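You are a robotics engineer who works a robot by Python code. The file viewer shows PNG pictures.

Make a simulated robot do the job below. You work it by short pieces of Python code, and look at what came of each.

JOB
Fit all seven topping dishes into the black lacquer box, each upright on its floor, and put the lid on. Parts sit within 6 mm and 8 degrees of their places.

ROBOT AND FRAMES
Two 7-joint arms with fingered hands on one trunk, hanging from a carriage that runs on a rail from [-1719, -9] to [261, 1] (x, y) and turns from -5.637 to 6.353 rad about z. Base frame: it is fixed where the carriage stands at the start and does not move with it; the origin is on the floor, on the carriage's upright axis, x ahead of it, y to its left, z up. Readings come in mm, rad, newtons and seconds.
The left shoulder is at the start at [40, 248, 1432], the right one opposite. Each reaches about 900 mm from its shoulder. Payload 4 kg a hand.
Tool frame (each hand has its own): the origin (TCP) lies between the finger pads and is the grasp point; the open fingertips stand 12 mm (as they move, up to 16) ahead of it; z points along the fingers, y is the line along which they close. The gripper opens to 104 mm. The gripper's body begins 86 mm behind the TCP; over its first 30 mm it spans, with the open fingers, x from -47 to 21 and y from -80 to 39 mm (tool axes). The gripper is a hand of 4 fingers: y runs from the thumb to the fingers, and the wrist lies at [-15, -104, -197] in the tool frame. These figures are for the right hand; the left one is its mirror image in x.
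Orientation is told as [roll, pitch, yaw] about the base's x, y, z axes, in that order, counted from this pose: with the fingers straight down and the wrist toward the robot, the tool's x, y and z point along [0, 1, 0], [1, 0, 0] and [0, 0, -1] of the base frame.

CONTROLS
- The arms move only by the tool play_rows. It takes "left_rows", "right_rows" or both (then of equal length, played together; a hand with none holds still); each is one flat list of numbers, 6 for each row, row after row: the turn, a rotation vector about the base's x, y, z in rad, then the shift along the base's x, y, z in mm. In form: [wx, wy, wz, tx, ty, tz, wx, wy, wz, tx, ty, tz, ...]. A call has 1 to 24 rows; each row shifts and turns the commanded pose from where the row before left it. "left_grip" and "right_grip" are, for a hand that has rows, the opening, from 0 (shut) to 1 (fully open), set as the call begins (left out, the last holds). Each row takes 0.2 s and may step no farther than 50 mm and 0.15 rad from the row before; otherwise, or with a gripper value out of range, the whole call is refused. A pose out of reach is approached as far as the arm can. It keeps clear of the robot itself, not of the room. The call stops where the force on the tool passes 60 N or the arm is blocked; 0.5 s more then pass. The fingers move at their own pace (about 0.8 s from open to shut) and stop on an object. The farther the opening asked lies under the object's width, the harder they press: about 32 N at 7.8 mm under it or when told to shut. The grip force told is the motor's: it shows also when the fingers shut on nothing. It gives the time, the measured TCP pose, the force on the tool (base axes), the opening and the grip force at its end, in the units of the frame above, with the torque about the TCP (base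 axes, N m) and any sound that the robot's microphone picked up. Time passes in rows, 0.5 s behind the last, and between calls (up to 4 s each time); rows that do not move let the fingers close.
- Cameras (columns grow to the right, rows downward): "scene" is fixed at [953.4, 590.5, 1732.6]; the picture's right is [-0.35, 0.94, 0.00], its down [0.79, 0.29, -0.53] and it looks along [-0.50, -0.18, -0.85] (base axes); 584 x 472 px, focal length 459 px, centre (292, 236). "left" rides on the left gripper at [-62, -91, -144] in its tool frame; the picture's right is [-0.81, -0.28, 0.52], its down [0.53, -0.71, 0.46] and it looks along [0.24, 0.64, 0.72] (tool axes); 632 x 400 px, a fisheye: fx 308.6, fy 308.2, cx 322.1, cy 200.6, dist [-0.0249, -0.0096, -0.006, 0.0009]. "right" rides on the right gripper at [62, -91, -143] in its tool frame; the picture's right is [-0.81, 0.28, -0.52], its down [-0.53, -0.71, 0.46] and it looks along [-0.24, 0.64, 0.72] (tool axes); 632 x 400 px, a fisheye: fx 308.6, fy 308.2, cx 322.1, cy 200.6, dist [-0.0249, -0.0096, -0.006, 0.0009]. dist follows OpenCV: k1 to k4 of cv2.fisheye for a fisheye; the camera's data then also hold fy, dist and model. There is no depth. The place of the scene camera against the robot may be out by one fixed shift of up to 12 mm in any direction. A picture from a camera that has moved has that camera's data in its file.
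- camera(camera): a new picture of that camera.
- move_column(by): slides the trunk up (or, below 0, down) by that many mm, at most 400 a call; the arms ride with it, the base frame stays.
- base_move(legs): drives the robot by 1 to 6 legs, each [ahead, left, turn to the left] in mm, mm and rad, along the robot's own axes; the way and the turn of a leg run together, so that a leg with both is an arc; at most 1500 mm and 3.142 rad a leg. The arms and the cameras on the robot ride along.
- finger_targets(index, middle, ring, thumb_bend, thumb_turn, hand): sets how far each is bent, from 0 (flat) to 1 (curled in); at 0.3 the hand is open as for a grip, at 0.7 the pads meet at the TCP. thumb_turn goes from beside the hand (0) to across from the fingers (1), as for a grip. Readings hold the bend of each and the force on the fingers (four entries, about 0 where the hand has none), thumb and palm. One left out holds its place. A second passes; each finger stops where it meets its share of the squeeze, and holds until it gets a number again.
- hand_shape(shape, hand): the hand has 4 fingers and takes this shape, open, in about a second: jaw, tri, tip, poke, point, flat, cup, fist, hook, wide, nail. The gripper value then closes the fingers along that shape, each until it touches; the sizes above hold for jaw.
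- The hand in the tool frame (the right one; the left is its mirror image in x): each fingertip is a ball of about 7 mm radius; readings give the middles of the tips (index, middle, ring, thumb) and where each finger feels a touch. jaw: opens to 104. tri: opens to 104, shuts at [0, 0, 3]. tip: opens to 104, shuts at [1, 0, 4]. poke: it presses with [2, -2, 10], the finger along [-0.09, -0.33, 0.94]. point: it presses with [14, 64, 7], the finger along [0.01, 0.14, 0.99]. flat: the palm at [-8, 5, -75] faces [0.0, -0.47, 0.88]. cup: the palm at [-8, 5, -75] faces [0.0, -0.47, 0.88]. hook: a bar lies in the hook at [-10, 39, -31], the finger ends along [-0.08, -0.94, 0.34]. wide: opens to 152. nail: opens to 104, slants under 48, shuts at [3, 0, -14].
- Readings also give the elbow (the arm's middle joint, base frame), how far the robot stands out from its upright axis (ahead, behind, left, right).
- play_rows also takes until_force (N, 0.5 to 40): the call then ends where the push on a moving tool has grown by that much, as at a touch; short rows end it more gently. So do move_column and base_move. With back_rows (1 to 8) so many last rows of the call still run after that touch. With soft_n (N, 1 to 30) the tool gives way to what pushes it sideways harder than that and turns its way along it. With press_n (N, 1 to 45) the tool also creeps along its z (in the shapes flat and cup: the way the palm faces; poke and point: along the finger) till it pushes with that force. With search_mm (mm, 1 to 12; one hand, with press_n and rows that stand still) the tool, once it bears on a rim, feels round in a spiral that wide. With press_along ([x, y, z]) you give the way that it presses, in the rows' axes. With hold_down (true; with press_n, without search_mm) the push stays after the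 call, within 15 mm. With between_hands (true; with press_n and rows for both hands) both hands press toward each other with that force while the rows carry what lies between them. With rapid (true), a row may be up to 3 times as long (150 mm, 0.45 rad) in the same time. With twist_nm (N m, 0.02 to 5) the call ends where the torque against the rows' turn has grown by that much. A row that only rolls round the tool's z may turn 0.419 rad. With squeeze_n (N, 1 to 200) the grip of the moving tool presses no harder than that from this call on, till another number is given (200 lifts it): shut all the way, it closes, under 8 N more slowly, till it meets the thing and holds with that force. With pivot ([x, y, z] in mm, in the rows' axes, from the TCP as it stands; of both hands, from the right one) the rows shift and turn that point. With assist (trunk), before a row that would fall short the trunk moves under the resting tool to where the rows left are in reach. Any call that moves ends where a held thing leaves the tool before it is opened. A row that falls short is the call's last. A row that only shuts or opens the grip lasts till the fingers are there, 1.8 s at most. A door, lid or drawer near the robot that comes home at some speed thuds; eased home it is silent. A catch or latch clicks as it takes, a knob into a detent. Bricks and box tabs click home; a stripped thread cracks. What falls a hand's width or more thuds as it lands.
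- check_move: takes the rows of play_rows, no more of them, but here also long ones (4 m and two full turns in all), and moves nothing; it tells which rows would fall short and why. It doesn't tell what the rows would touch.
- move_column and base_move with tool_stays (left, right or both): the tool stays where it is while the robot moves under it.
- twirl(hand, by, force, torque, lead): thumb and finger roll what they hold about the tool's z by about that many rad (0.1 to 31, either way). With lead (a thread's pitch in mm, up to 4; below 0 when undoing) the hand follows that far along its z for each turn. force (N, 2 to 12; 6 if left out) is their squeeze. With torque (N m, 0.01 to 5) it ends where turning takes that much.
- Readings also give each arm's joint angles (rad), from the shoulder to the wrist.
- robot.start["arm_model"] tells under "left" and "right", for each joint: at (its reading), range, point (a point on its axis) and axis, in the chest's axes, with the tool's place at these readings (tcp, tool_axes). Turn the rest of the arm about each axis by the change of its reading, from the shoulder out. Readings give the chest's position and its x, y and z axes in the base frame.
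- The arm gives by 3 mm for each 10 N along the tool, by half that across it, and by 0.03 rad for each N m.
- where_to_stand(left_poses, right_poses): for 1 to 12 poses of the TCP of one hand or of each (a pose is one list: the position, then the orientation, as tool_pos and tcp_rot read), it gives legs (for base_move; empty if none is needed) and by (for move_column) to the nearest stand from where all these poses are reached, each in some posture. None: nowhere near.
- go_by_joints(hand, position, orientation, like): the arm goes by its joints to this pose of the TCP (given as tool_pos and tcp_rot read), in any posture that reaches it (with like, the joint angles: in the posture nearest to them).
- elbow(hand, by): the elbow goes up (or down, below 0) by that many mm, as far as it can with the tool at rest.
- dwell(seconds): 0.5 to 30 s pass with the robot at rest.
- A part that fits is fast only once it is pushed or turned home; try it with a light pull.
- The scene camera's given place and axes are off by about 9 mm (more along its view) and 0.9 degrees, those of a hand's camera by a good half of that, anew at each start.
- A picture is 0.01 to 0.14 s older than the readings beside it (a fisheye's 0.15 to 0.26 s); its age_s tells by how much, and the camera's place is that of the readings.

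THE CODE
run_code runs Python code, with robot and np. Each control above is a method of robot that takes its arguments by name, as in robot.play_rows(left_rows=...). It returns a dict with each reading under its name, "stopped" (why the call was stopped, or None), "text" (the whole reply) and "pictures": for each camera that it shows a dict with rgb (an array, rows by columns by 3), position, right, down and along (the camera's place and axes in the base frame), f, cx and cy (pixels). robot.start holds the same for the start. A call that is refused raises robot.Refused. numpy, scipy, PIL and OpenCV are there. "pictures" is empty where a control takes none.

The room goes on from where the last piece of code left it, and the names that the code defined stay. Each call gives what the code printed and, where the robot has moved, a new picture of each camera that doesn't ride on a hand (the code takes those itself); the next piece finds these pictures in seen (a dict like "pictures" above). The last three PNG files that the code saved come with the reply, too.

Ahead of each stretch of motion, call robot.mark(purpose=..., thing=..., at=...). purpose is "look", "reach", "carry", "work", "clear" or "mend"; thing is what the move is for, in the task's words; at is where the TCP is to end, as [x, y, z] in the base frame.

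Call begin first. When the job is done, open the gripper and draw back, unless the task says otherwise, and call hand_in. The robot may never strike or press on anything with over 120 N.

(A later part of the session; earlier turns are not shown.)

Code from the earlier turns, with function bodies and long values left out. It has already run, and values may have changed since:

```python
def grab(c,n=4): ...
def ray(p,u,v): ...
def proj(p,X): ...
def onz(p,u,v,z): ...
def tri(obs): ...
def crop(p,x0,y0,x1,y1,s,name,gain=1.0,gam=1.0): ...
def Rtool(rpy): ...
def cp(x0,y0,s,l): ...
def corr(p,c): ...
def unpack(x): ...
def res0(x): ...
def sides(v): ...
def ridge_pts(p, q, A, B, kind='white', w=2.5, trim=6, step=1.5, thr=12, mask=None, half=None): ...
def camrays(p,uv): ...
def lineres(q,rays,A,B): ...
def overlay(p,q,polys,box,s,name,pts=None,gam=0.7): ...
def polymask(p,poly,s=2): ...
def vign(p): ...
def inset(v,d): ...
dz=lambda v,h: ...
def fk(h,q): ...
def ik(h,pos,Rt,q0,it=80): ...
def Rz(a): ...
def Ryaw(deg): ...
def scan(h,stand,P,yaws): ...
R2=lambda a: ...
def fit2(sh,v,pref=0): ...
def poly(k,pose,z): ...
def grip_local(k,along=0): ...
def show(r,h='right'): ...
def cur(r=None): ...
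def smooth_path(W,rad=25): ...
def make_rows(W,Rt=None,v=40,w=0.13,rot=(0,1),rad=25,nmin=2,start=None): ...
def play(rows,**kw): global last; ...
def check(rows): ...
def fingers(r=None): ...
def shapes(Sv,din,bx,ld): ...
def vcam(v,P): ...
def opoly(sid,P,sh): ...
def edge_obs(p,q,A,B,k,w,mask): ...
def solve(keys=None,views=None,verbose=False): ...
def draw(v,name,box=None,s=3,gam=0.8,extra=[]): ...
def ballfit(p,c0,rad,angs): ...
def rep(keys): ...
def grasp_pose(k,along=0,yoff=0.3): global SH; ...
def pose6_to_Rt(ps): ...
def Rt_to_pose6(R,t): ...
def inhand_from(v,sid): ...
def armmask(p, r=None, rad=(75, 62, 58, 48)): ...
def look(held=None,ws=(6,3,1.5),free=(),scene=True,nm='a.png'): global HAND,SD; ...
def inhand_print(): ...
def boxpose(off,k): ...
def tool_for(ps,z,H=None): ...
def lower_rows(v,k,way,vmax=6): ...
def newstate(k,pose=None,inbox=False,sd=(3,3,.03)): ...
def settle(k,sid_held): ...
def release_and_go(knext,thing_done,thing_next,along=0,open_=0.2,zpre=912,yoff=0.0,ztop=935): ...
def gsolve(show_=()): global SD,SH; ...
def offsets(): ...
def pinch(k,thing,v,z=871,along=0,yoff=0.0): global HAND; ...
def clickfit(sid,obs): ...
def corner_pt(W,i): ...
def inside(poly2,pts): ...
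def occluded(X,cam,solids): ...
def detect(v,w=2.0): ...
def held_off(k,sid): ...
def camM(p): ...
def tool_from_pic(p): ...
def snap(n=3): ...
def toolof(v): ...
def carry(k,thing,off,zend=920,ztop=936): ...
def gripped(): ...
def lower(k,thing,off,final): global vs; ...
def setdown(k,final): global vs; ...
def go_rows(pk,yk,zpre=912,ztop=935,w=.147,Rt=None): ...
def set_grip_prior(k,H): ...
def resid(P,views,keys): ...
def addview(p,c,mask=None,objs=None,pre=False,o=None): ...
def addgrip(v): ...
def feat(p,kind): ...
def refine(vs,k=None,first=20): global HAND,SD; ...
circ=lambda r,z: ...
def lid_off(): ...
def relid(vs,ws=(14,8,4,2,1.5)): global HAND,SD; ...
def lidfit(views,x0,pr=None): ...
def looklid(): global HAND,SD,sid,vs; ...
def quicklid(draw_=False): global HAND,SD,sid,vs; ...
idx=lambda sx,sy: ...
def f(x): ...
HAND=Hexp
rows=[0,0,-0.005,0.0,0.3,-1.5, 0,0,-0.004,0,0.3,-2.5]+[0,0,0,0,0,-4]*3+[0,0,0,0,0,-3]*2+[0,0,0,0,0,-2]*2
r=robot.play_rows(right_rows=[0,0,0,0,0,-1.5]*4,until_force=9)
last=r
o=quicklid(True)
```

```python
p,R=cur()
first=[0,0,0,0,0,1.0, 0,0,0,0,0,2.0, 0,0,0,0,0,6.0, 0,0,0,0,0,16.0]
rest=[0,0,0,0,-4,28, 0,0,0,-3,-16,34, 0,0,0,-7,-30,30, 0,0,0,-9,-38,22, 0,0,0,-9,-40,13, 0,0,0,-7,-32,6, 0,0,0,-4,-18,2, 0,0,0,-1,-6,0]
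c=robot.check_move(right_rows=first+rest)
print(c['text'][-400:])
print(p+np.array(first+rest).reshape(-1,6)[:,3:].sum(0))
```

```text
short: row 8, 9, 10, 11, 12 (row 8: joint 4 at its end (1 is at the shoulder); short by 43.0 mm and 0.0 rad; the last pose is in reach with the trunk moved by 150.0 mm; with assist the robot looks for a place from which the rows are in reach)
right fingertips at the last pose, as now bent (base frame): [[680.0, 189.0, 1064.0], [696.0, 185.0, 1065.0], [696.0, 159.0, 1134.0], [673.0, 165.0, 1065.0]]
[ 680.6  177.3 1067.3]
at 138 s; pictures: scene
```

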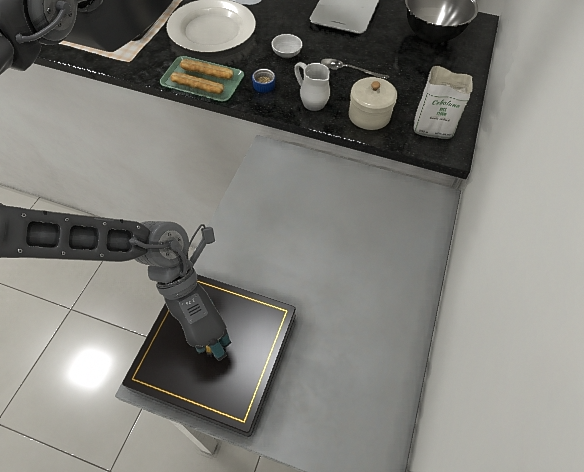

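```python
rest=[0,0,0,3,-3,28, 0,0,0,12,-12,32, 0,0,0,22,-24,26, 0,0,0,28,-30,16, 0,0,0,26,-30,8, 0,0,0,18,-22,3, 0,0,0,8,-10,1]
c=robot.check_move(right_rows=first+rest)
print(c['text'][-400:])
print(p+np.array(first+rest).reshape(-1,6)[:,3:].sum(0))
```

```text
every row is in reach
right fingertips at the last pose, as now bent (base frame): [[837.0, 242.0, 1043.0], [853.0, 238.0, 1044.0], [853.0, 212.0, 1113.0], [830.0, 218.0, 1044.0]]
[ 837.6  230.3 1046.3]
at 138 s; pictures: scene
```

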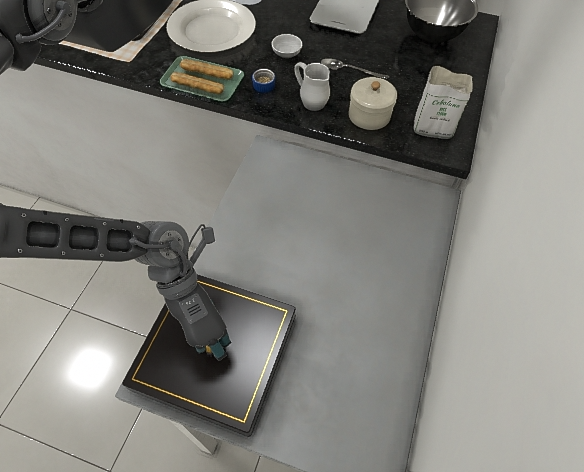

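```python
rest=[0,0,0,2,-3,27, 0,0,0,8,-11,30, 0,0,0,14,-22,24, 0,0,0,17,-28,14, 0,0,0,15,-26,6, 0,0,0,9,-16,2, 0,0,0,3,-6,0]
c=robot.check_move(right_rows=first+rest)
print(c['text'][:200])
end=p+np.array(first+rest).reshape(-1,6)[:,3:].sum(0)
print(end)
if 'every row is in reach' in c['text']:
    robot.mark(purpose='clear',thing='lid',at=[round(float(v),1) for v in end])
    r=robot.play_rows(right_rows=[0,0,0,0,0,0]+first+rest,right_grip=0.9)
    last=r
    print(r['stopped'],r['right_tool_pos'],r['right_tcp_rot'],r['right_ft_force'],r['right_gripper_width'],r['right_elbow'])
    print(r['text'][-300:])
    from PIL import Image
    pr=robot.camera(camera='right')['pictures']['right']
    Image.fromarray(pr['rgb']).resize((1264,800),Image.LANCZOS).save('a.png')
    ps=robot.camera(camera='scene')['pictures']['scene']
    Image.fromarray(ps['rgb']).crop((90,240,330,460)).resize((960,880),Image.LANCZOS).save('b.png')
```

```text
every row is in reach
right fingertips at the last pose, as now bent (base frame): [[788.0, 261.0, 1032.0], [804.0, 257.0, 1033.0], [804.0, 231.0, 1102.0], [781.0, 237.0, 1033.0]]
[ 788.6  249.3 1035.3]
None [788.7, 247.3, 1033.9] [-0.022, -0.032, 0.93] [0.3, 0.0, 0.8] 94.8 [766.7, 4.0, 1543.6]
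ht joints allow a turn about the tool's z of: [1.745, -6.283]
trunk travel left (down, up): [-483.0, 280.0]
robot x, y, heading: [249.8, 5.3, 1.58]
stands out: [368.0, 223.0, 517.0, 598.0]
chest position: [252.6, 0.2, 1362.1]
chest axes: [[-0.01, 0.9999, 0.0], [-0.9999, -0.01, 0.0], [0.0, 0.0, 1.0]]
at 142 s; pictures: scene, a.png, b.png
```

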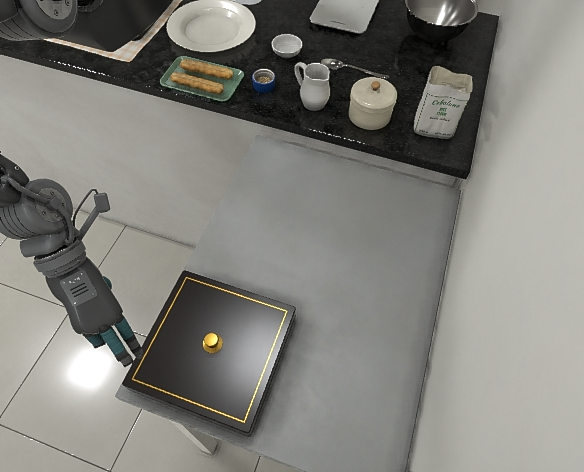

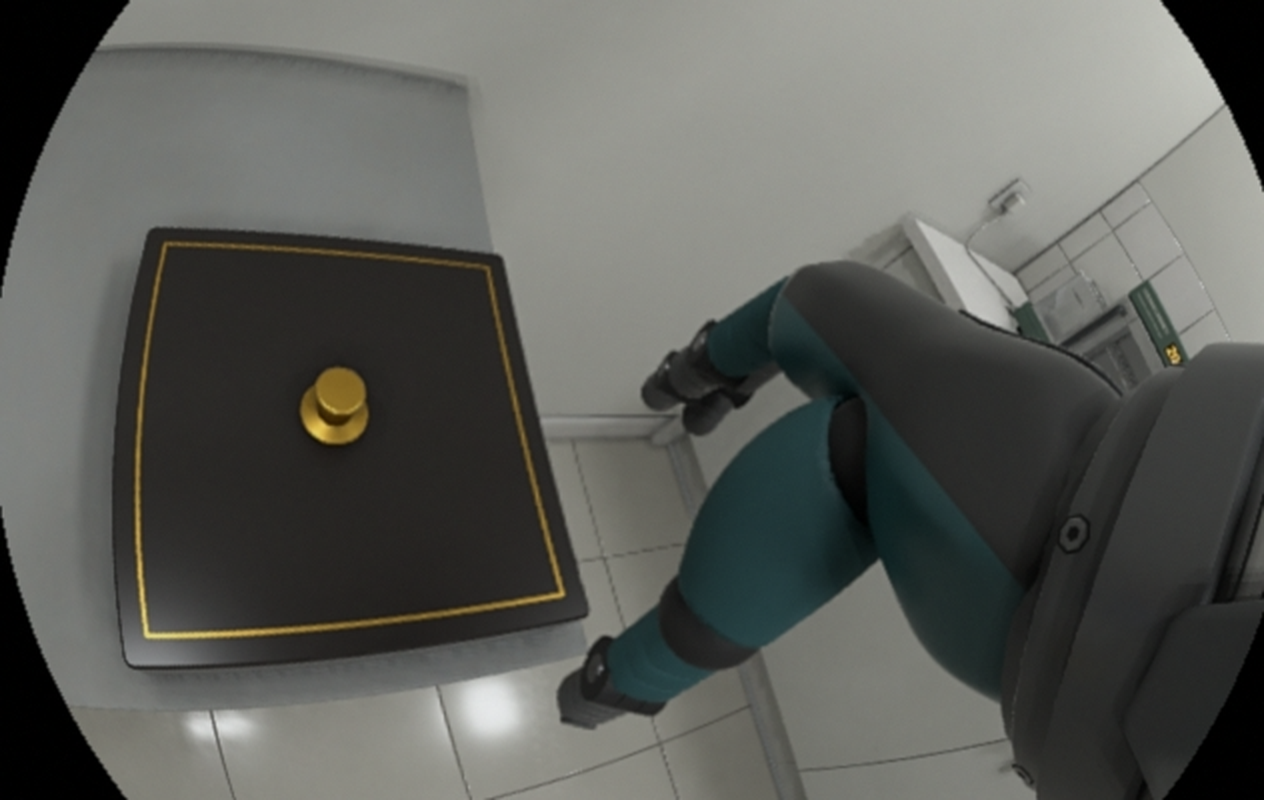

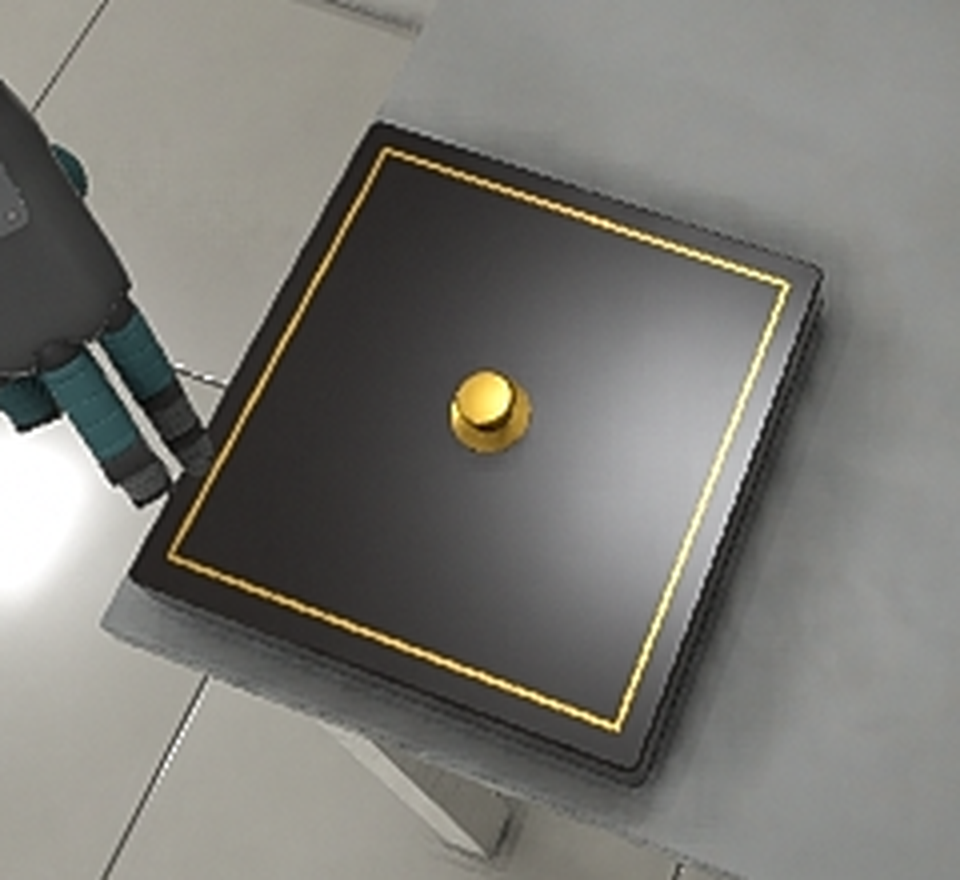

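```python
print(type(HAND), HAND)
print(o)
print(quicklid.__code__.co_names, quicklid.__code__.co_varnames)
from PIL import Image
s0=robot.start['pictures']['scene']['rgb']; s1=robot.camera(camera='scene')['pictures']['scene']['rgb']
Image.fromarray(np.hstack([s0,s1])).resize((1752,708),Image.LANCZOS).save('a.png')
d=np.abs(s0.astype(int)-s1.astype(int)).max(2)
Image.fromarray(np.clip(d*3,0,255).astype('uint8')).resize((1168,944)).save('b.png')
```

```text
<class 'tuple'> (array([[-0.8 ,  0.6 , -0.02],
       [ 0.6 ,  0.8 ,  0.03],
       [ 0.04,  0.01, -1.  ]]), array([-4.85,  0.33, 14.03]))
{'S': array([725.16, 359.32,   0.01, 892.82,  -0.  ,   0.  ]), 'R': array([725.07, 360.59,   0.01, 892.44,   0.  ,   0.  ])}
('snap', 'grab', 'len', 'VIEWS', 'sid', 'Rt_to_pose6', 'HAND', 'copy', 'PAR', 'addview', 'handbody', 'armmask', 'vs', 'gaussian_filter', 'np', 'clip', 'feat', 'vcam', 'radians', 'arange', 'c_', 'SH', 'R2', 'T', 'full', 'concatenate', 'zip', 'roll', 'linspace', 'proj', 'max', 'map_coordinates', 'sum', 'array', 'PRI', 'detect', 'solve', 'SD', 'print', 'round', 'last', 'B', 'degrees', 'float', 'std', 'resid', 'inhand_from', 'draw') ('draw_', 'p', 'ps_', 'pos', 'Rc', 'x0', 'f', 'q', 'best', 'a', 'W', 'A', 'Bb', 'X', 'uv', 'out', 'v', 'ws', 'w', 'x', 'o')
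at 142 s; pictures: a.png, b.png
```

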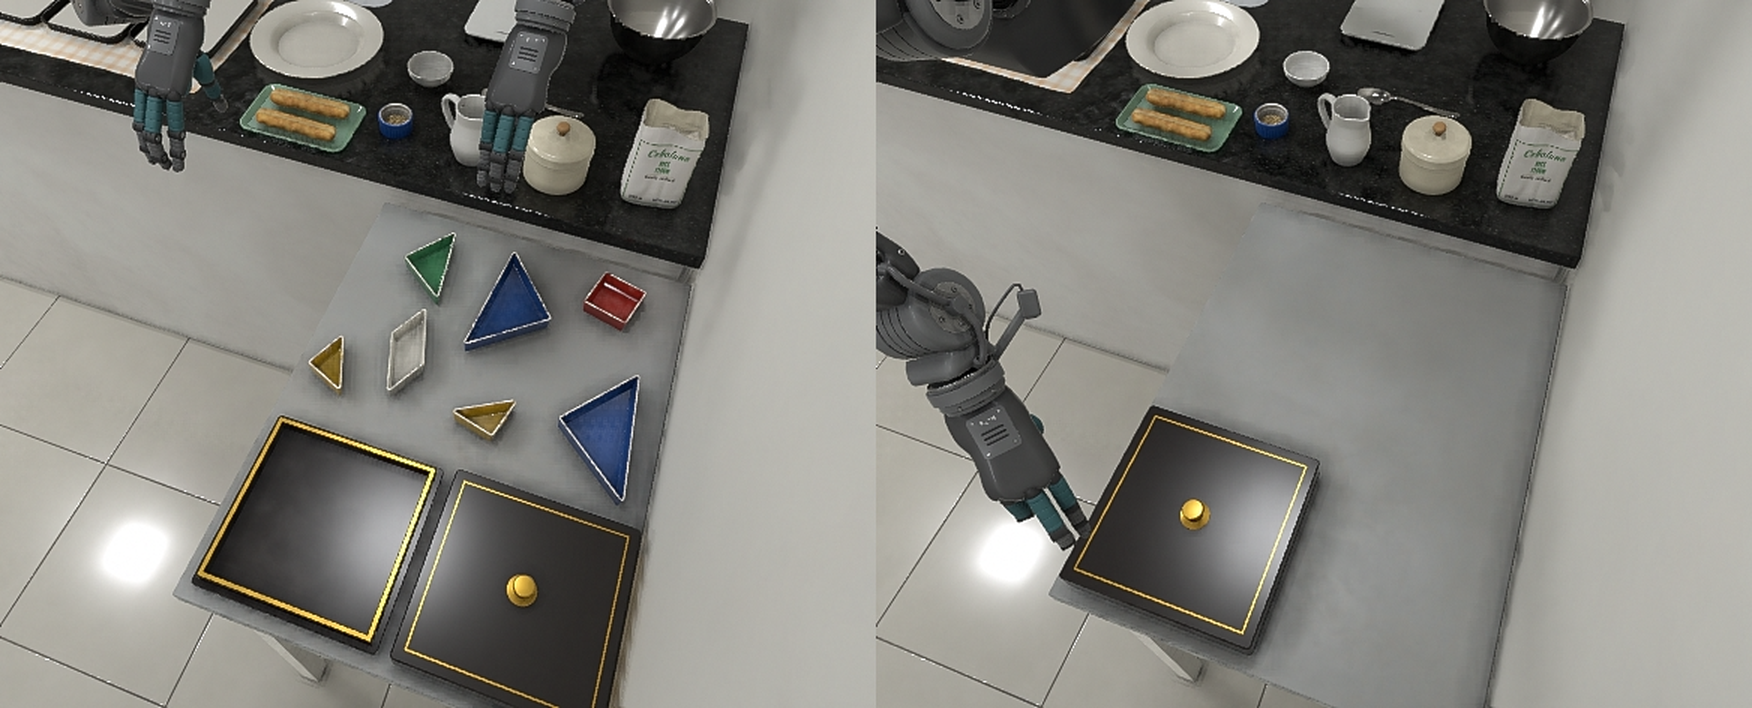

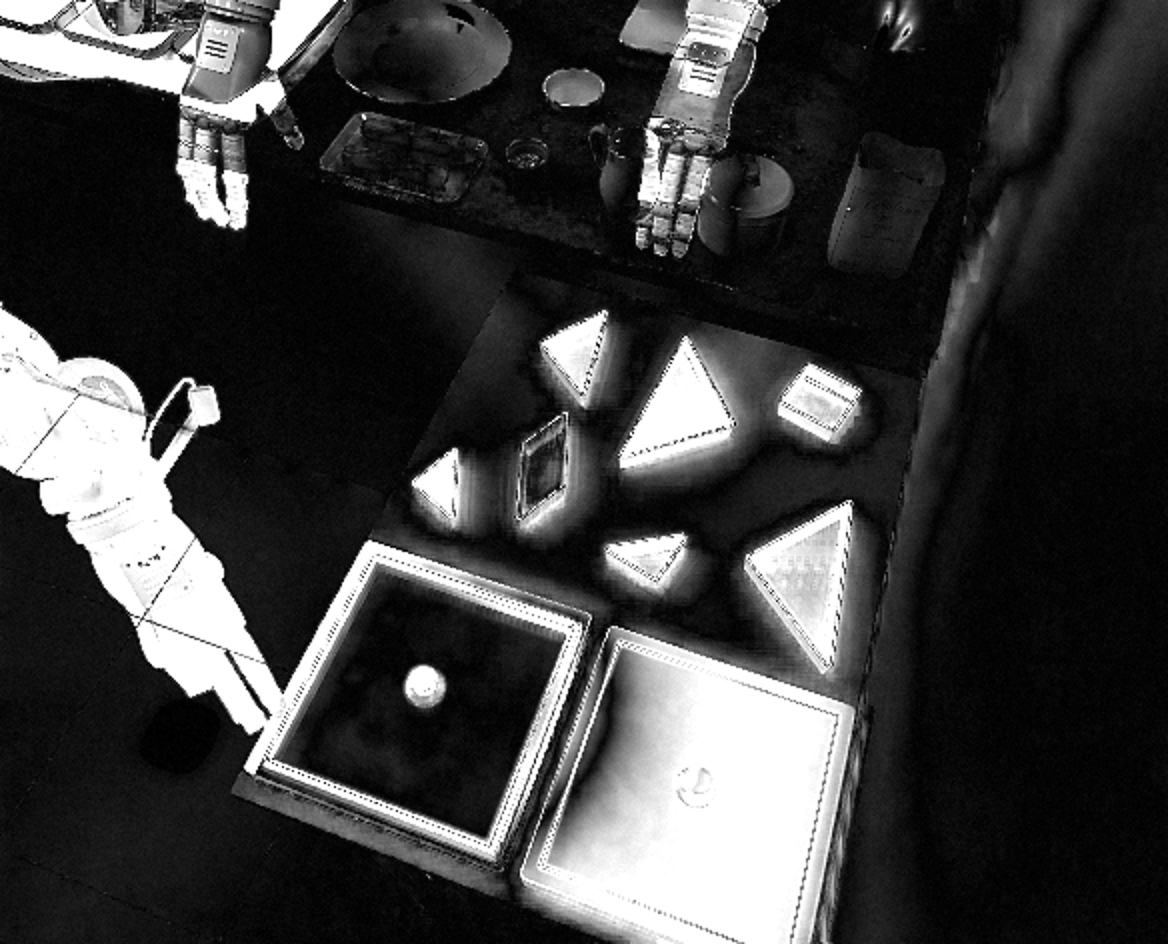

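```python
def g(im,gam=0.6): return (255*(im/255.)**gam).astype('uint8')
A=np.vstack([g(s0[0:110,0:220]),g(s1[0:110,0:220])])
Image.fromarray(A).resize((1100,1100),Image.LANCZOS).save('a.png')
pl=robot.camera(camera='left')['pictures']['left']
pl0=robot.start['pictures'].get('left')
ims=[pl['rgb']] if pl0 is None else [pl0['rgb'],pl['rgb']]
Image.fromarray(np.vstack(ims)).resize((948,600*len(ims)),Image.LANCZOS).save('b.png')
print(pl['position'],pl['along'])
print(robot.start['right_tool_pos'],robot.start['left_tool_pos'])
```

```text
[-126.2  199.1 1215.4] [-0.25  0.64 -0.72]
[384.0, 64.4, 1122.7] [291.8, 438.5, 1141.1]
at 142 s; pictures: a.png, b.png
```

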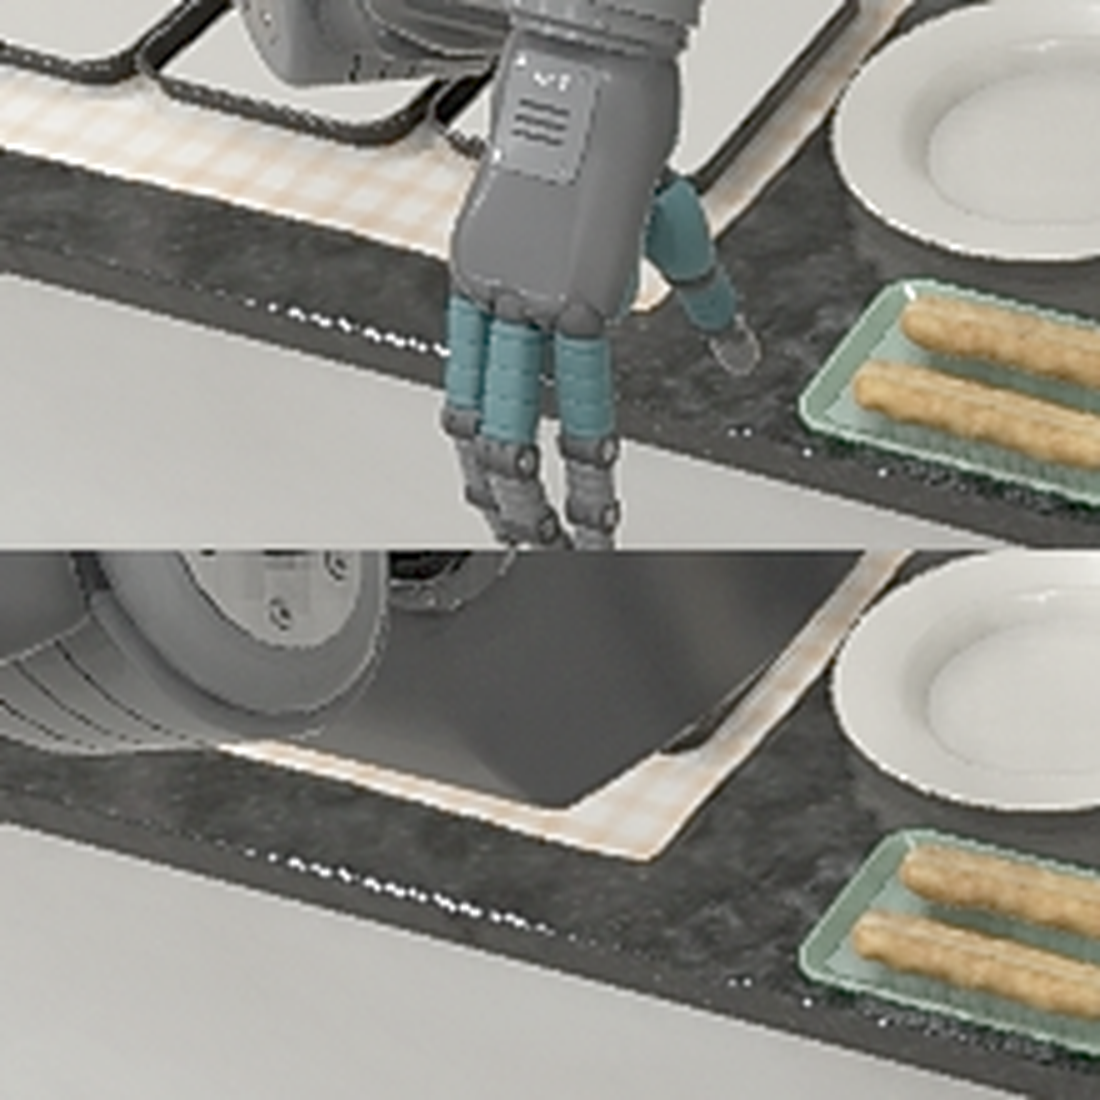

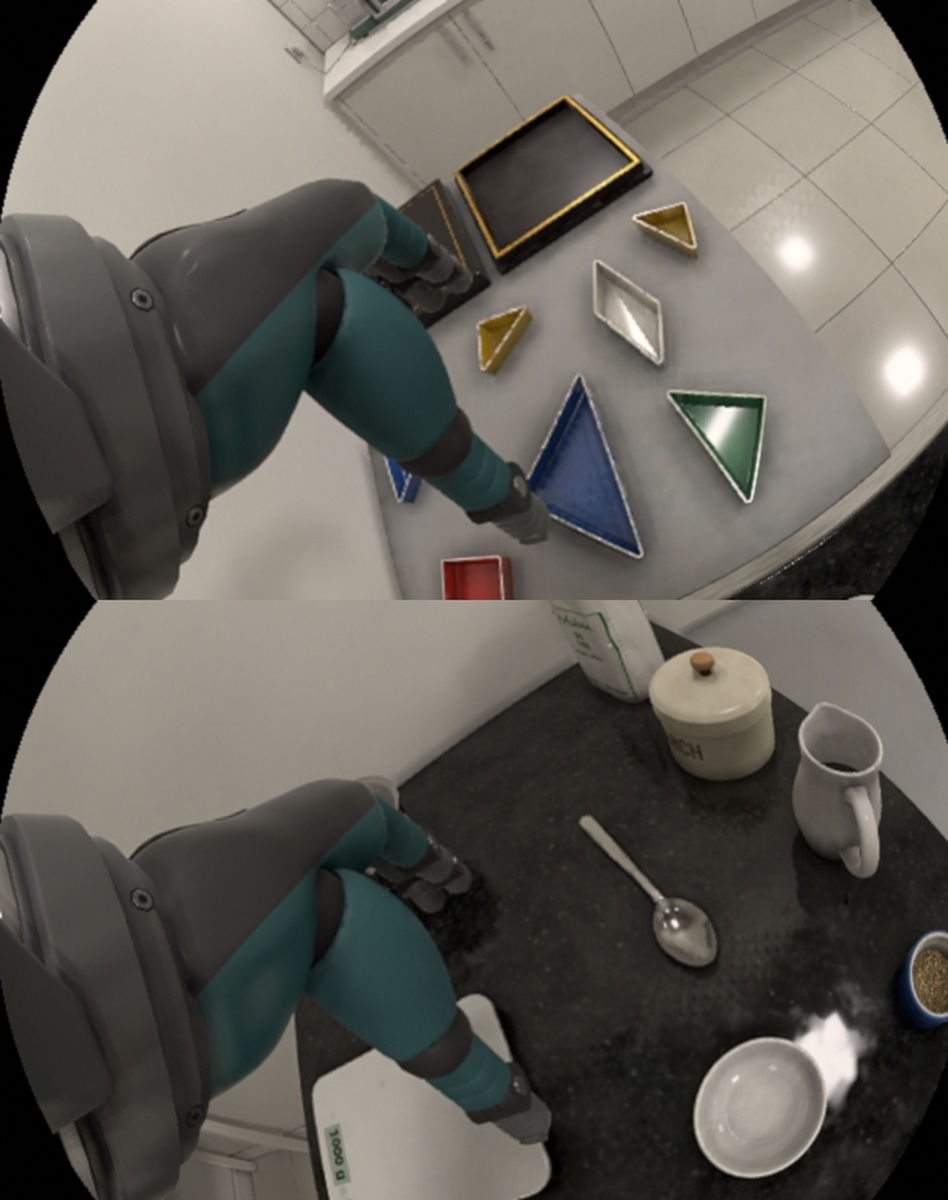

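```python
a_,b_=pose6_to_Rt(o['S'])
Rl,tl=(a_,b_) if np.ndim(a_)==2 else (b_,a_)
pos,Rc=cur()
HAND=(Rc.T@Rl,Rc.T@(tl-pos))
o2=quicklid(True)
```

```text
S t 141.69 [60, 60, 60, 60] xy [ 0.5  -0.59] z 892.9 yaw,tilts [ 0.09 -0.11  0.17] rms 0.04
   R t 141.59 [60, 60, 60, 60] xy [ 1.28 -0.7 ] z 892.6 yaw,tilts [ 0.04  0.   -0.01] rms 0.25
at 142 s; pictures: a.png, b.png
```

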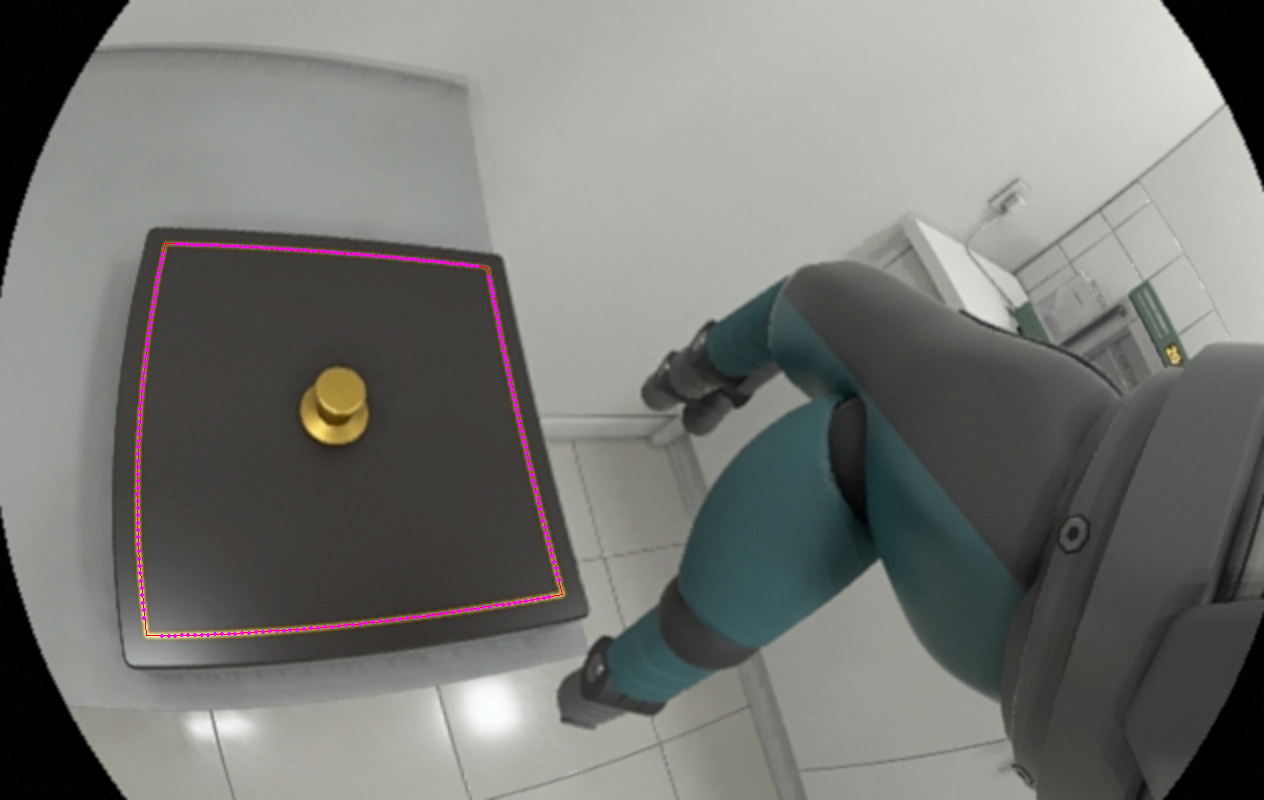

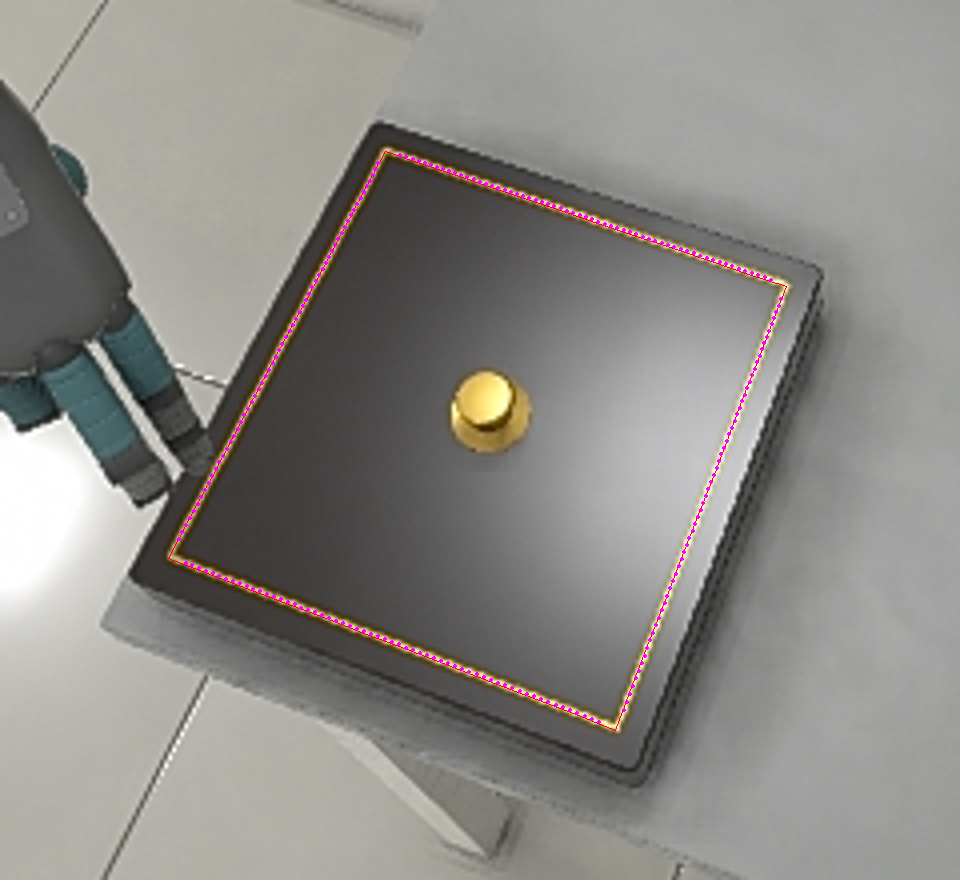

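Request:
hand_in()

```text
Handed in.
```

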